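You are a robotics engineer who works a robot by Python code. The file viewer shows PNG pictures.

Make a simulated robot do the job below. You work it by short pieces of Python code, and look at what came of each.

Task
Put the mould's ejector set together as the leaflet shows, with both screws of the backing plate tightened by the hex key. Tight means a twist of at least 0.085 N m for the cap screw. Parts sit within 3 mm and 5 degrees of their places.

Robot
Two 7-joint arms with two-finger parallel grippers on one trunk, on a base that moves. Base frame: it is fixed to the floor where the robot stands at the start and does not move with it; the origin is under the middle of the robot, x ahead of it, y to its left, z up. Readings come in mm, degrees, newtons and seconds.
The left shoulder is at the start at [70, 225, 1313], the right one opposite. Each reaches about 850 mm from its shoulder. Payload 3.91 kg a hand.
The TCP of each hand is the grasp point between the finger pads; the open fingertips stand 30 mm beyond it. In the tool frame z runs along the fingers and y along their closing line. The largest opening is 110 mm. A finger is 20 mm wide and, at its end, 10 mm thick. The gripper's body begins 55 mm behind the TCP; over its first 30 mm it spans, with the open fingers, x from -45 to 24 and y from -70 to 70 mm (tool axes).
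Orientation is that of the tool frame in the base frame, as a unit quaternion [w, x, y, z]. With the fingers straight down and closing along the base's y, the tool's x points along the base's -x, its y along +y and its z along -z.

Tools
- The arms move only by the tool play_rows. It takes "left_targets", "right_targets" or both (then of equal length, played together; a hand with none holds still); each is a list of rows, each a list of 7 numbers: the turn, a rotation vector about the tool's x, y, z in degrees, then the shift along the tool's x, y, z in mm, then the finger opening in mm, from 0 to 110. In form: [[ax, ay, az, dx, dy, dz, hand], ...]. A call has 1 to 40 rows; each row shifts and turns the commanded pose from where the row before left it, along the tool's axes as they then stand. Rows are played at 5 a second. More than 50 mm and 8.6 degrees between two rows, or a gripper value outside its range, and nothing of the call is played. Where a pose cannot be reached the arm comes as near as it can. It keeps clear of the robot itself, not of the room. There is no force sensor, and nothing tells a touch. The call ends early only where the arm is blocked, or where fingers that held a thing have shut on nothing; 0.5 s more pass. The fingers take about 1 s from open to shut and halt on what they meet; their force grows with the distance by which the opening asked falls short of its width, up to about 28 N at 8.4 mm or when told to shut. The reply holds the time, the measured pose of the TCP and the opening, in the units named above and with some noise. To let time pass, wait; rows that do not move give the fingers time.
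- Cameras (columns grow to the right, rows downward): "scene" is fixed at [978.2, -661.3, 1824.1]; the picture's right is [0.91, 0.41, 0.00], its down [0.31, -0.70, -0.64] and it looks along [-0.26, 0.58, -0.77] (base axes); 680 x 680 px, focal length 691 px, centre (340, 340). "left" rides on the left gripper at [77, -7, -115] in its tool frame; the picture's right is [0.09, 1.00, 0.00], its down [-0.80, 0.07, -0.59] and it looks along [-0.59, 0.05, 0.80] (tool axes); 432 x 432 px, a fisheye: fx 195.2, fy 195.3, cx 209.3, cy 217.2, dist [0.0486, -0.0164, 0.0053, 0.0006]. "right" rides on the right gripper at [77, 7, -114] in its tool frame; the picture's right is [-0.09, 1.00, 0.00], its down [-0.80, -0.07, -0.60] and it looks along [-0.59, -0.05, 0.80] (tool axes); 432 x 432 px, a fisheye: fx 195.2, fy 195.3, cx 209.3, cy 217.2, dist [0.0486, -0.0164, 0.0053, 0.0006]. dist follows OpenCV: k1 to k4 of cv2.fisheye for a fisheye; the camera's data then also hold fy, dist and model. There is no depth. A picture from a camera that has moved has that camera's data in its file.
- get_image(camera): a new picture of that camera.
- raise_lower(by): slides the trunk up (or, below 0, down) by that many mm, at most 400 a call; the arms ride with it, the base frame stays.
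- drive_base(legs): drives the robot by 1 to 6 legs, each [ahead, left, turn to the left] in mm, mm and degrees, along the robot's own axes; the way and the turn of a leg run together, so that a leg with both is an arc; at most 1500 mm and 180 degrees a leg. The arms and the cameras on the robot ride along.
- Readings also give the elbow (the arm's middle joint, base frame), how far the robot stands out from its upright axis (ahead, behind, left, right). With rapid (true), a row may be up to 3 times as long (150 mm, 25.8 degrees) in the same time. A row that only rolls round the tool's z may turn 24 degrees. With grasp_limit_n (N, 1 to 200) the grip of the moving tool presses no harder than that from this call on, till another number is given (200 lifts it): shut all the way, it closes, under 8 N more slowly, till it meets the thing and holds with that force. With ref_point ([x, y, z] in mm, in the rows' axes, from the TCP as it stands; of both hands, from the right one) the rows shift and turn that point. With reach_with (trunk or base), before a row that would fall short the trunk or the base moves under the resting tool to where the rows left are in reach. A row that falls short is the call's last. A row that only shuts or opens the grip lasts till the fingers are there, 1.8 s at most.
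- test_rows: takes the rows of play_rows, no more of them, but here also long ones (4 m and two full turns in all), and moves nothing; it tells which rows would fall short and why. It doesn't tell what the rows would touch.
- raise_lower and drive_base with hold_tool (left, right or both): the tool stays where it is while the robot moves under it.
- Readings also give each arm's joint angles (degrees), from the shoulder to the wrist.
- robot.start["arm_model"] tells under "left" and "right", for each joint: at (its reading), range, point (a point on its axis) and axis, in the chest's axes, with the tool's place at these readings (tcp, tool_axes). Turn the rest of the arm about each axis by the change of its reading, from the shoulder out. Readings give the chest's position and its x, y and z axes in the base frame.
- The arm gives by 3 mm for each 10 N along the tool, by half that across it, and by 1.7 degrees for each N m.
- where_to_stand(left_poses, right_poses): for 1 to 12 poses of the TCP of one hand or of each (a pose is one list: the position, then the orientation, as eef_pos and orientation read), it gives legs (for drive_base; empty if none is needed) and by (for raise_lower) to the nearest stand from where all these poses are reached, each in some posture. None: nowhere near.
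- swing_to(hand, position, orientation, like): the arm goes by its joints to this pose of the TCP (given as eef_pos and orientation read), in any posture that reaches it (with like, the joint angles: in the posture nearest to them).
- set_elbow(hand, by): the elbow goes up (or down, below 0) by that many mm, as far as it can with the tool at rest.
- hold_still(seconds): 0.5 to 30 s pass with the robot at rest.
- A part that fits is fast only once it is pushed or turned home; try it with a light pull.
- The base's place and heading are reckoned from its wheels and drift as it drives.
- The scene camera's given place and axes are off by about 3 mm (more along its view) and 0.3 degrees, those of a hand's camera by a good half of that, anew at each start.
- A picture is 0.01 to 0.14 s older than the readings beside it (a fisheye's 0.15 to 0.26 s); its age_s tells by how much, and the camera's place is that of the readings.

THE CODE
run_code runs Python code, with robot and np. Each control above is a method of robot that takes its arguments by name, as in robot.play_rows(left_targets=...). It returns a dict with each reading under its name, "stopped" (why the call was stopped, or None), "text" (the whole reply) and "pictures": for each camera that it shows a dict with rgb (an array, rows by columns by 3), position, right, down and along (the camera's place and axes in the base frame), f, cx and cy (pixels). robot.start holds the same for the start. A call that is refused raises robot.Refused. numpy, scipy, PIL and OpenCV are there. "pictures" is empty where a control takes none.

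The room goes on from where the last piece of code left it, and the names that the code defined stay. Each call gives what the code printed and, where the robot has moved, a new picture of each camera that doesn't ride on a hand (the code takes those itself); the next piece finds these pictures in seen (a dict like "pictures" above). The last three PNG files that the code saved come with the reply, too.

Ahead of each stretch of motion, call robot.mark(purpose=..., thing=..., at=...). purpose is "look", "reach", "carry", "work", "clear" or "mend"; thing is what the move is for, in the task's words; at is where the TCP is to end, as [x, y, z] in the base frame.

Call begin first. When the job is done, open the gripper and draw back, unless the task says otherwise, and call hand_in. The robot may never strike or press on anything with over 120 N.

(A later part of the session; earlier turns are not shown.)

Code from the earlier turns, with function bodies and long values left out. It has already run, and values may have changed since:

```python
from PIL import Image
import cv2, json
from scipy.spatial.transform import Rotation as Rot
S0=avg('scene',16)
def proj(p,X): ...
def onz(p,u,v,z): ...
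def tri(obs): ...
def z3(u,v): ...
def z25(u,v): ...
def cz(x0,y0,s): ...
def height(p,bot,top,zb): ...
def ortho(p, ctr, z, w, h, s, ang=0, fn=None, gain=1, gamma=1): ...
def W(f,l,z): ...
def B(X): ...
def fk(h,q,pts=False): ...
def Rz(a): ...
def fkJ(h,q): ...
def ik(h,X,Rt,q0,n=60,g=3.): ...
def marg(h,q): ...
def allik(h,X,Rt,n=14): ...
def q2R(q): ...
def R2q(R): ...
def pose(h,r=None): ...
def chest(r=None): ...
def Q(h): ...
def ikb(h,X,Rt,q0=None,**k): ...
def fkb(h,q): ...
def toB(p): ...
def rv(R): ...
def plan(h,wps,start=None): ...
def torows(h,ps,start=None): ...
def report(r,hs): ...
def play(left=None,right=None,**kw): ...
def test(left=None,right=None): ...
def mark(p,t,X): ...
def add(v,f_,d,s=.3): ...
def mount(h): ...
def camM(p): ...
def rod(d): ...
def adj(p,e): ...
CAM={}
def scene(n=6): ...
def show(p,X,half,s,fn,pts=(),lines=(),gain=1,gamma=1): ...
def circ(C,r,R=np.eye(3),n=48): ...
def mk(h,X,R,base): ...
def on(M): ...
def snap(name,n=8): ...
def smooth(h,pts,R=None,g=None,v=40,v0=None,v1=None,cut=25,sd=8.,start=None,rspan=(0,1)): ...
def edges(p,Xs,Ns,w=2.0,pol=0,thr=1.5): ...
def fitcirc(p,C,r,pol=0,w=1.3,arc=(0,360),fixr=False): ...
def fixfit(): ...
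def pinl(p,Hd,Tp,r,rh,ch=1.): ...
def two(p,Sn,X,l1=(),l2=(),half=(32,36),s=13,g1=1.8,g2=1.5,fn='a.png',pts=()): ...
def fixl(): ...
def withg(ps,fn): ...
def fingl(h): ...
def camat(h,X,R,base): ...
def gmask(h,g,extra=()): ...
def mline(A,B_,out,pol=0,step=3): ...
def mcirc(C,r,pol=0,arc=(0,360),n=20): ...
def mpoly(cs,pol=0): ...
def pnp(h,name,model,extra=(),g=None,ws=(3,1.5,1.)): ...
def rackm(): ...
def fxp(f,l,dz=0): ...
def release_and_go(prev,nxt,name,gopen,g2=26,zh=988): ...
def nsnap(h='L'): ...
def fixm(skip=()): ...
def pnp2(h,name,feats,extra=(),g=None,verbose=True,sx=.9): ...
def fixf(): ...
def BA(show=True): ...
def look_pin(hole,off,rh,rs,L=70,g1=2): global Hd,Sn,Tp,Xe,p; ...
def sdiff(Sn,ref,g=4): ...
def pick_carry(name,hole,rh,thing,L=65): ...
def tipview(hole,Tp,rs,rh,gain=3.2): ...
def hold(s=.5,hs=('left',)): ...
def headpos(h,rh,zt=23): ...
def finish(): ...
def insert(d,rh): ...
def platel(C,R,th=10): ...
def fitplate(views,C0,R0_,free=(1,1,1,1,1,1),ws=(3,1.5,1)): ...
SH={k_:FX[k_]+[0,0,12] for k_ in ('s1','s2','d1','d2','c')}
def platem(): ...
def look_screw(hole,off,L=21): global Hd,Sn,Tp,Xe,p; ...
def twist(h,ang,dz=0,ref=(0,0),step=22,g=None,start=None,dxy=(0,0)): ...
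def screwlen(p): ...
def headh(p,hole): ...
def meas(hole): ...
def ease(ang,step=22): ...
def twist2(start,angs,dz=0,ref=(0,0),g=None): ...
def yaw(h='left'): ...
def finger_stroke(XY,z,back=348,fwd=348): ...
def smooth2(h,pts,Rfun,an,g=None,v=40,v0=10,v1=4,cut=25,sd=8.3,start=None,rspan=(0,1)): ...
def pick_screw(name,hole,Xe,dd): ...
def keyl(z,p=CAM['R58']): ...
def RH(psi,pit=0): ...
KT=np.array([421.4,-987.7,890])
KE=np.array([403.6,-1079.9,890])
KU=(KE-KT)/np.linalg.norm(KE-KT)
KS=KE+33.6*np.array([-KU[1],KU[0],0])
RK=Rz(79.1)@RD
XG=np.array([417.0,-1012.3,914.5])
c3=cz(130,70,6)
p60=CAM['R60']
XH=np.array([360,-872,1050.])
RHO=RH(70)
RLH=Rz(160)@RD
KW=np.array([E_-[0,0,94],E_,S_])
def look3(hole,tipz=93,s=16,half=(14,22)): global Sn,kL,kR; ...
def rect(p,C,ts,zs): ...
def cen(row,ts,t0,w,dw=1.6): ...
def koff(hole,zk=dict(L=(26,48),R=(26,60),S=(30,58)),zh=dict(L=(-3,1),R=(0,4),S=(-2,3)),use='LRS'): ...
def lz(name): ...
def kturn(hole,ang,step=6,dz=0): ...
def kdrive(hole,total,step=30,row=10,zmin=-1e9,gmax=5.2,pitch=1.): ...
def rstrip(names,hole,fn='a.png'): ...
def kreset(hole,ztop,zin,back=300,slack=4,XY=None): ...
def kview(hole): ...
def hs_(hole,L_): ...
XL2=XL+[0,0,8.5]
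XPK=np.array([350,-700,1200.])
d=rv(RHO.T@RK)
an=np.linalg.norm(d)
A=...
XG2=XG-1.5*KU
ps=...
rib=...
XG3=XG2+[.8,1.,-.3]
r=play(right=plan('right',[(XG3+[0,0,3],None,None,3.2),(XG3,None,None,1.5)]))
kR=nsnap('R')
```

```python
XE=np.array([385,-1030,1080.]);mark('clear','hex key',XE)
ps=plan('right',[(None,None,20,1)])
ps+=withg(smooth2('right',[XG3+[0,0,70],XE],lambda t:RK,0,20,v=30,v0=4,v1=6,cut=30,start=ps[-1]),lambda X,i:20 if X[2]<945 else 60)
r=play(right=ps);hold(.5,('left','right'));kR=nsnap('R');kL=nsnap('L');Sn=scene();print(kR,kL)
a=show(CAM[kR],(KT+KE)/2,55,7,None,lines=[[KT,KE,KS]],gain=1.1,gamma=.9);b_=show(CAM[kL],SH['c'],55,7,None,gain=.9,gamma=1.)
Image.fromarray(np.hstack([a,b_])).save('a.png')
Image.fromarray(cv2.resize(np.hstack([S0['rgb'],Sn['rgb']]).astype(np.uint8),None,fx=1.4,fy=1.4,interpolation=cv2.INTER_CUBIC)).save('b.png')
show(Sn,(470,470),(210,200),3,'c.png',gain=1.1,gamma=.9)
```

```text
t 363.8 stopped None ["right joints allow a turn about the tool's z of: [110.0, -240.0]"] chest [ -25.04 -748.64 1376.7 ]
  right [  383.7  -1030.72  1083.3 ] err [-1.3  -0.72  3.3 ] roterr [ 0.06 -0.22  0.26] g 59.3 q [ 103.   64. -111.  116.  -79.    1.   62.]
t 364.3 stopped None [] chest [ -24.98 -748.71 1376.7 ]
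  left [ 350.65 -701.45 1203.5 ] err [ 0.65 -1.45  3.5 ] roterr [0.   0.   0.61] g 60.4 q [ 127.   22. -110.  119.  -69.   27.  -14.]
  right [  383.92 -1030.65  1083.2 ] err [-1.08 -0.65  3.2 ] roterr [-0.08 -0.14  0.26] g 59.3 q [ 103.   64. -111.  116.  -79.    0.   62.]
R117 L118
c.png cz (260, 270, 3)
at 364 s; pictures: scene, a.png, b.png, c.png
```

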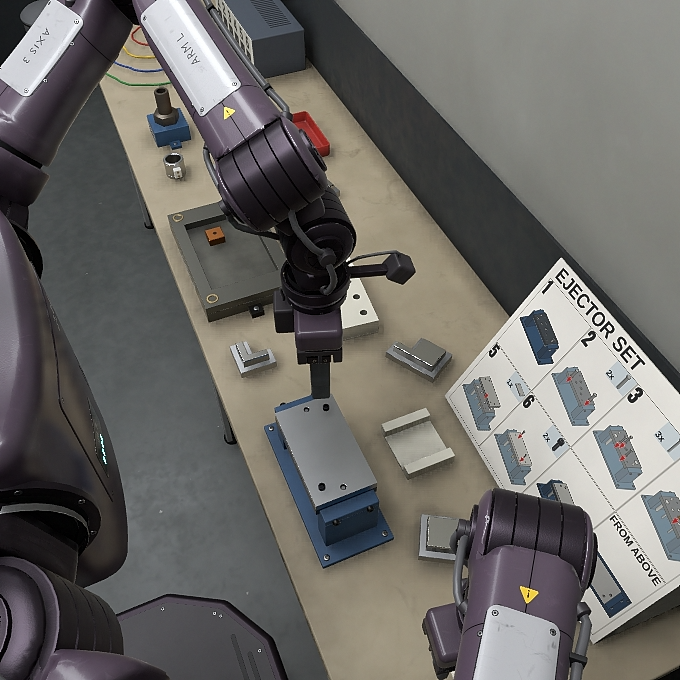

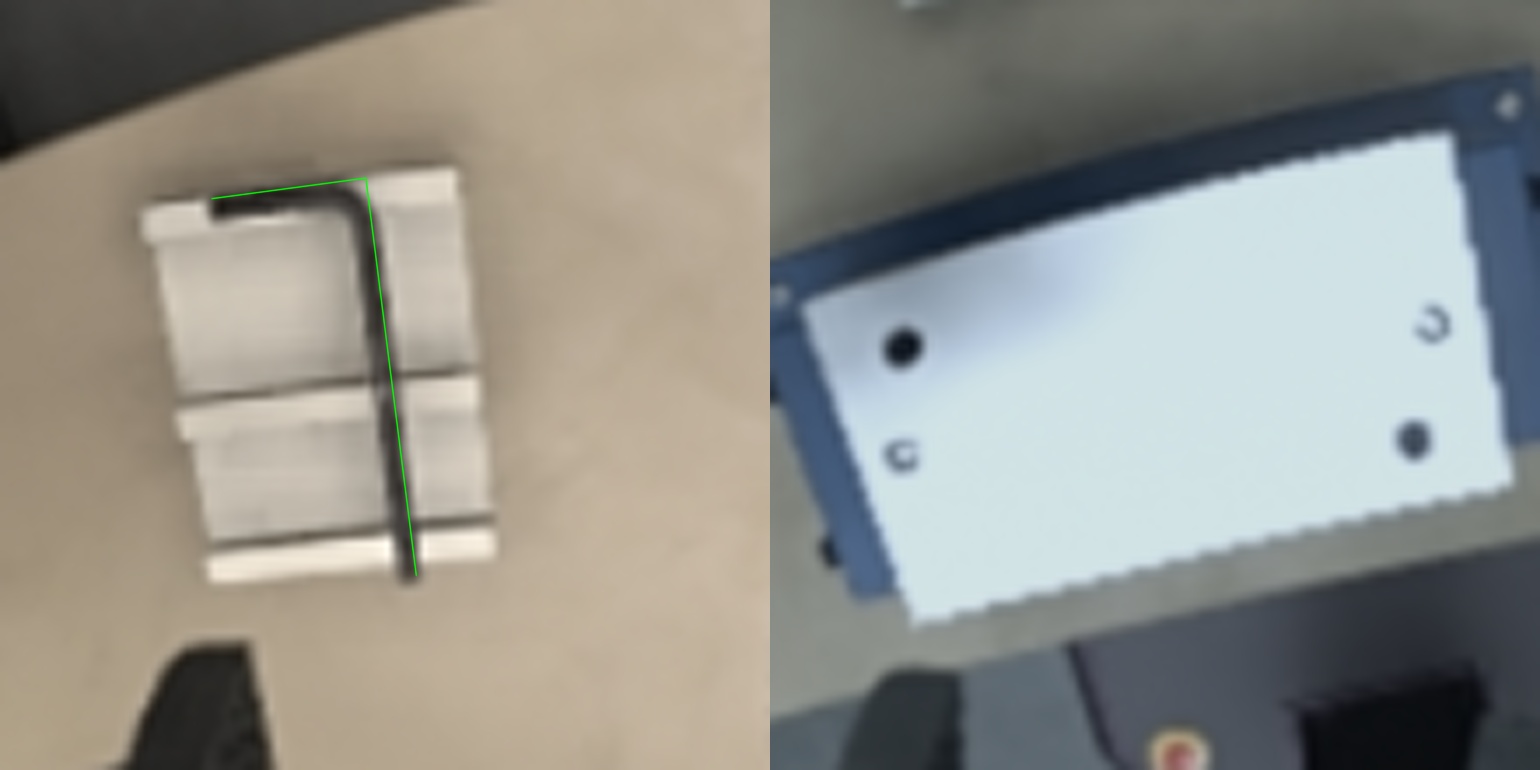

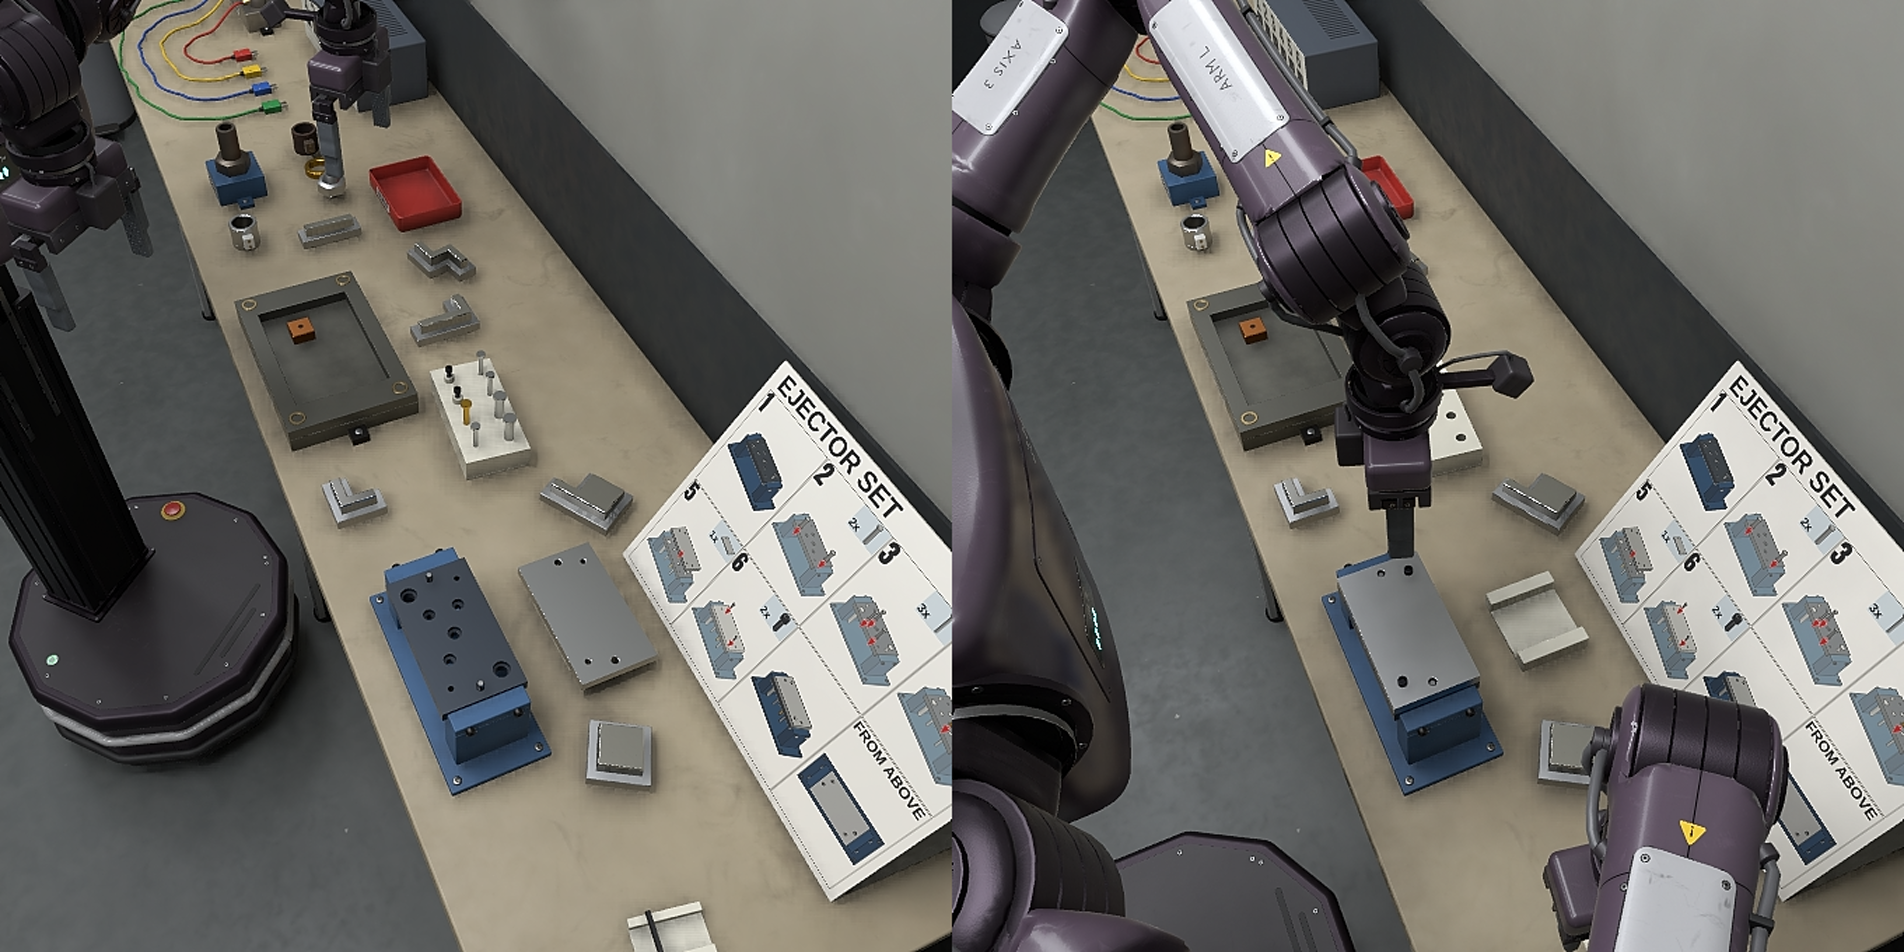

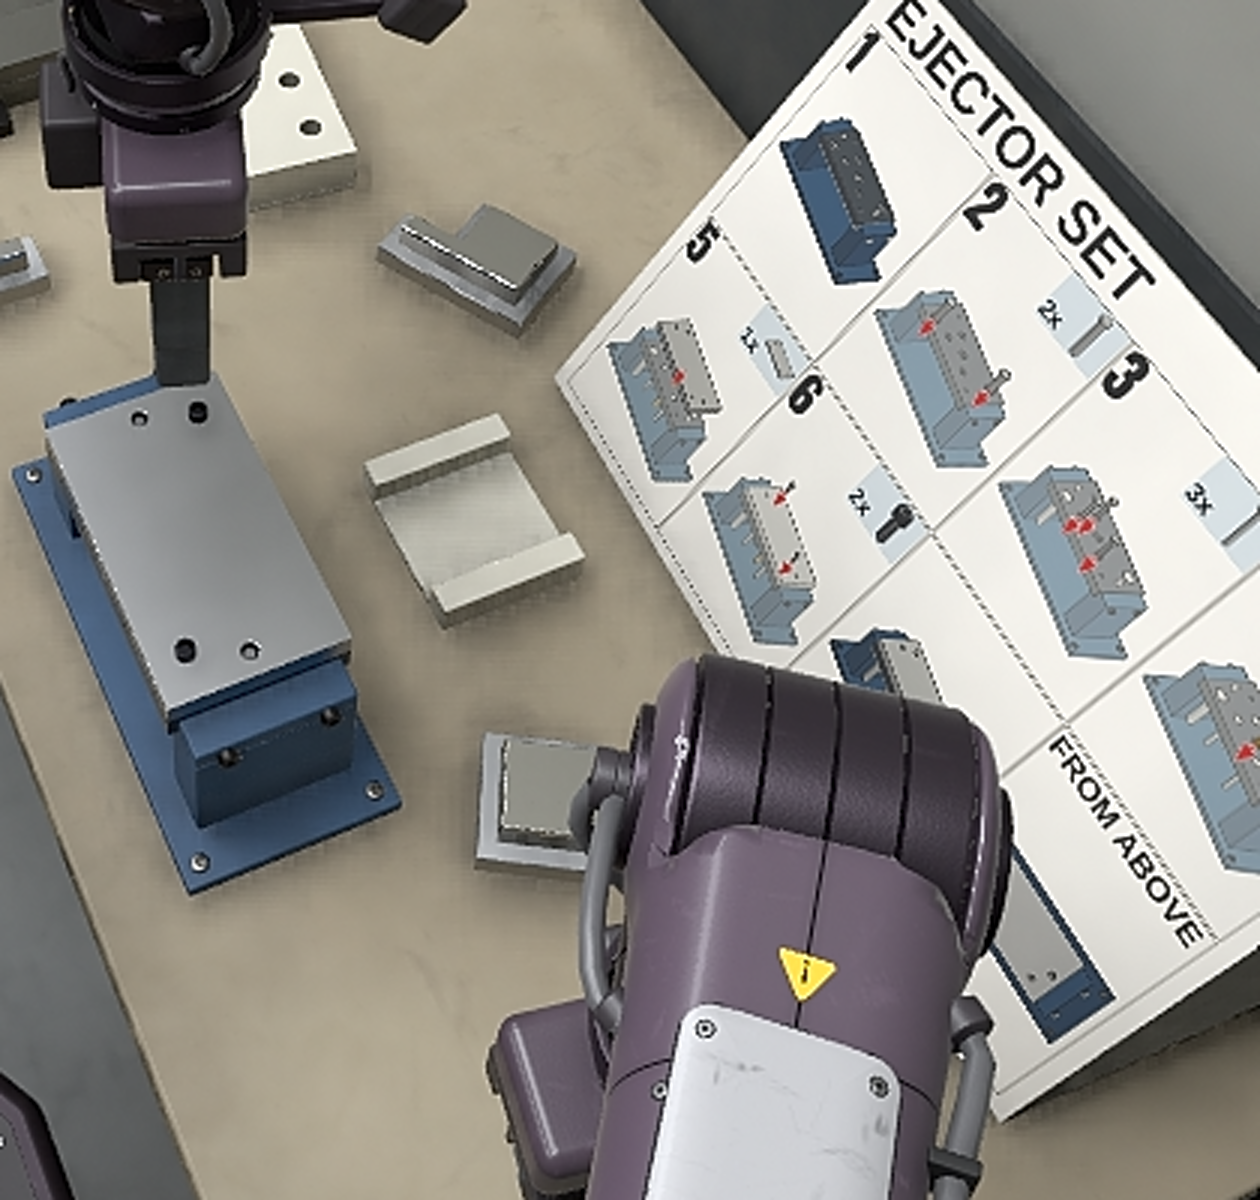

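Request:
hand_in()

```text
Handed in.
```

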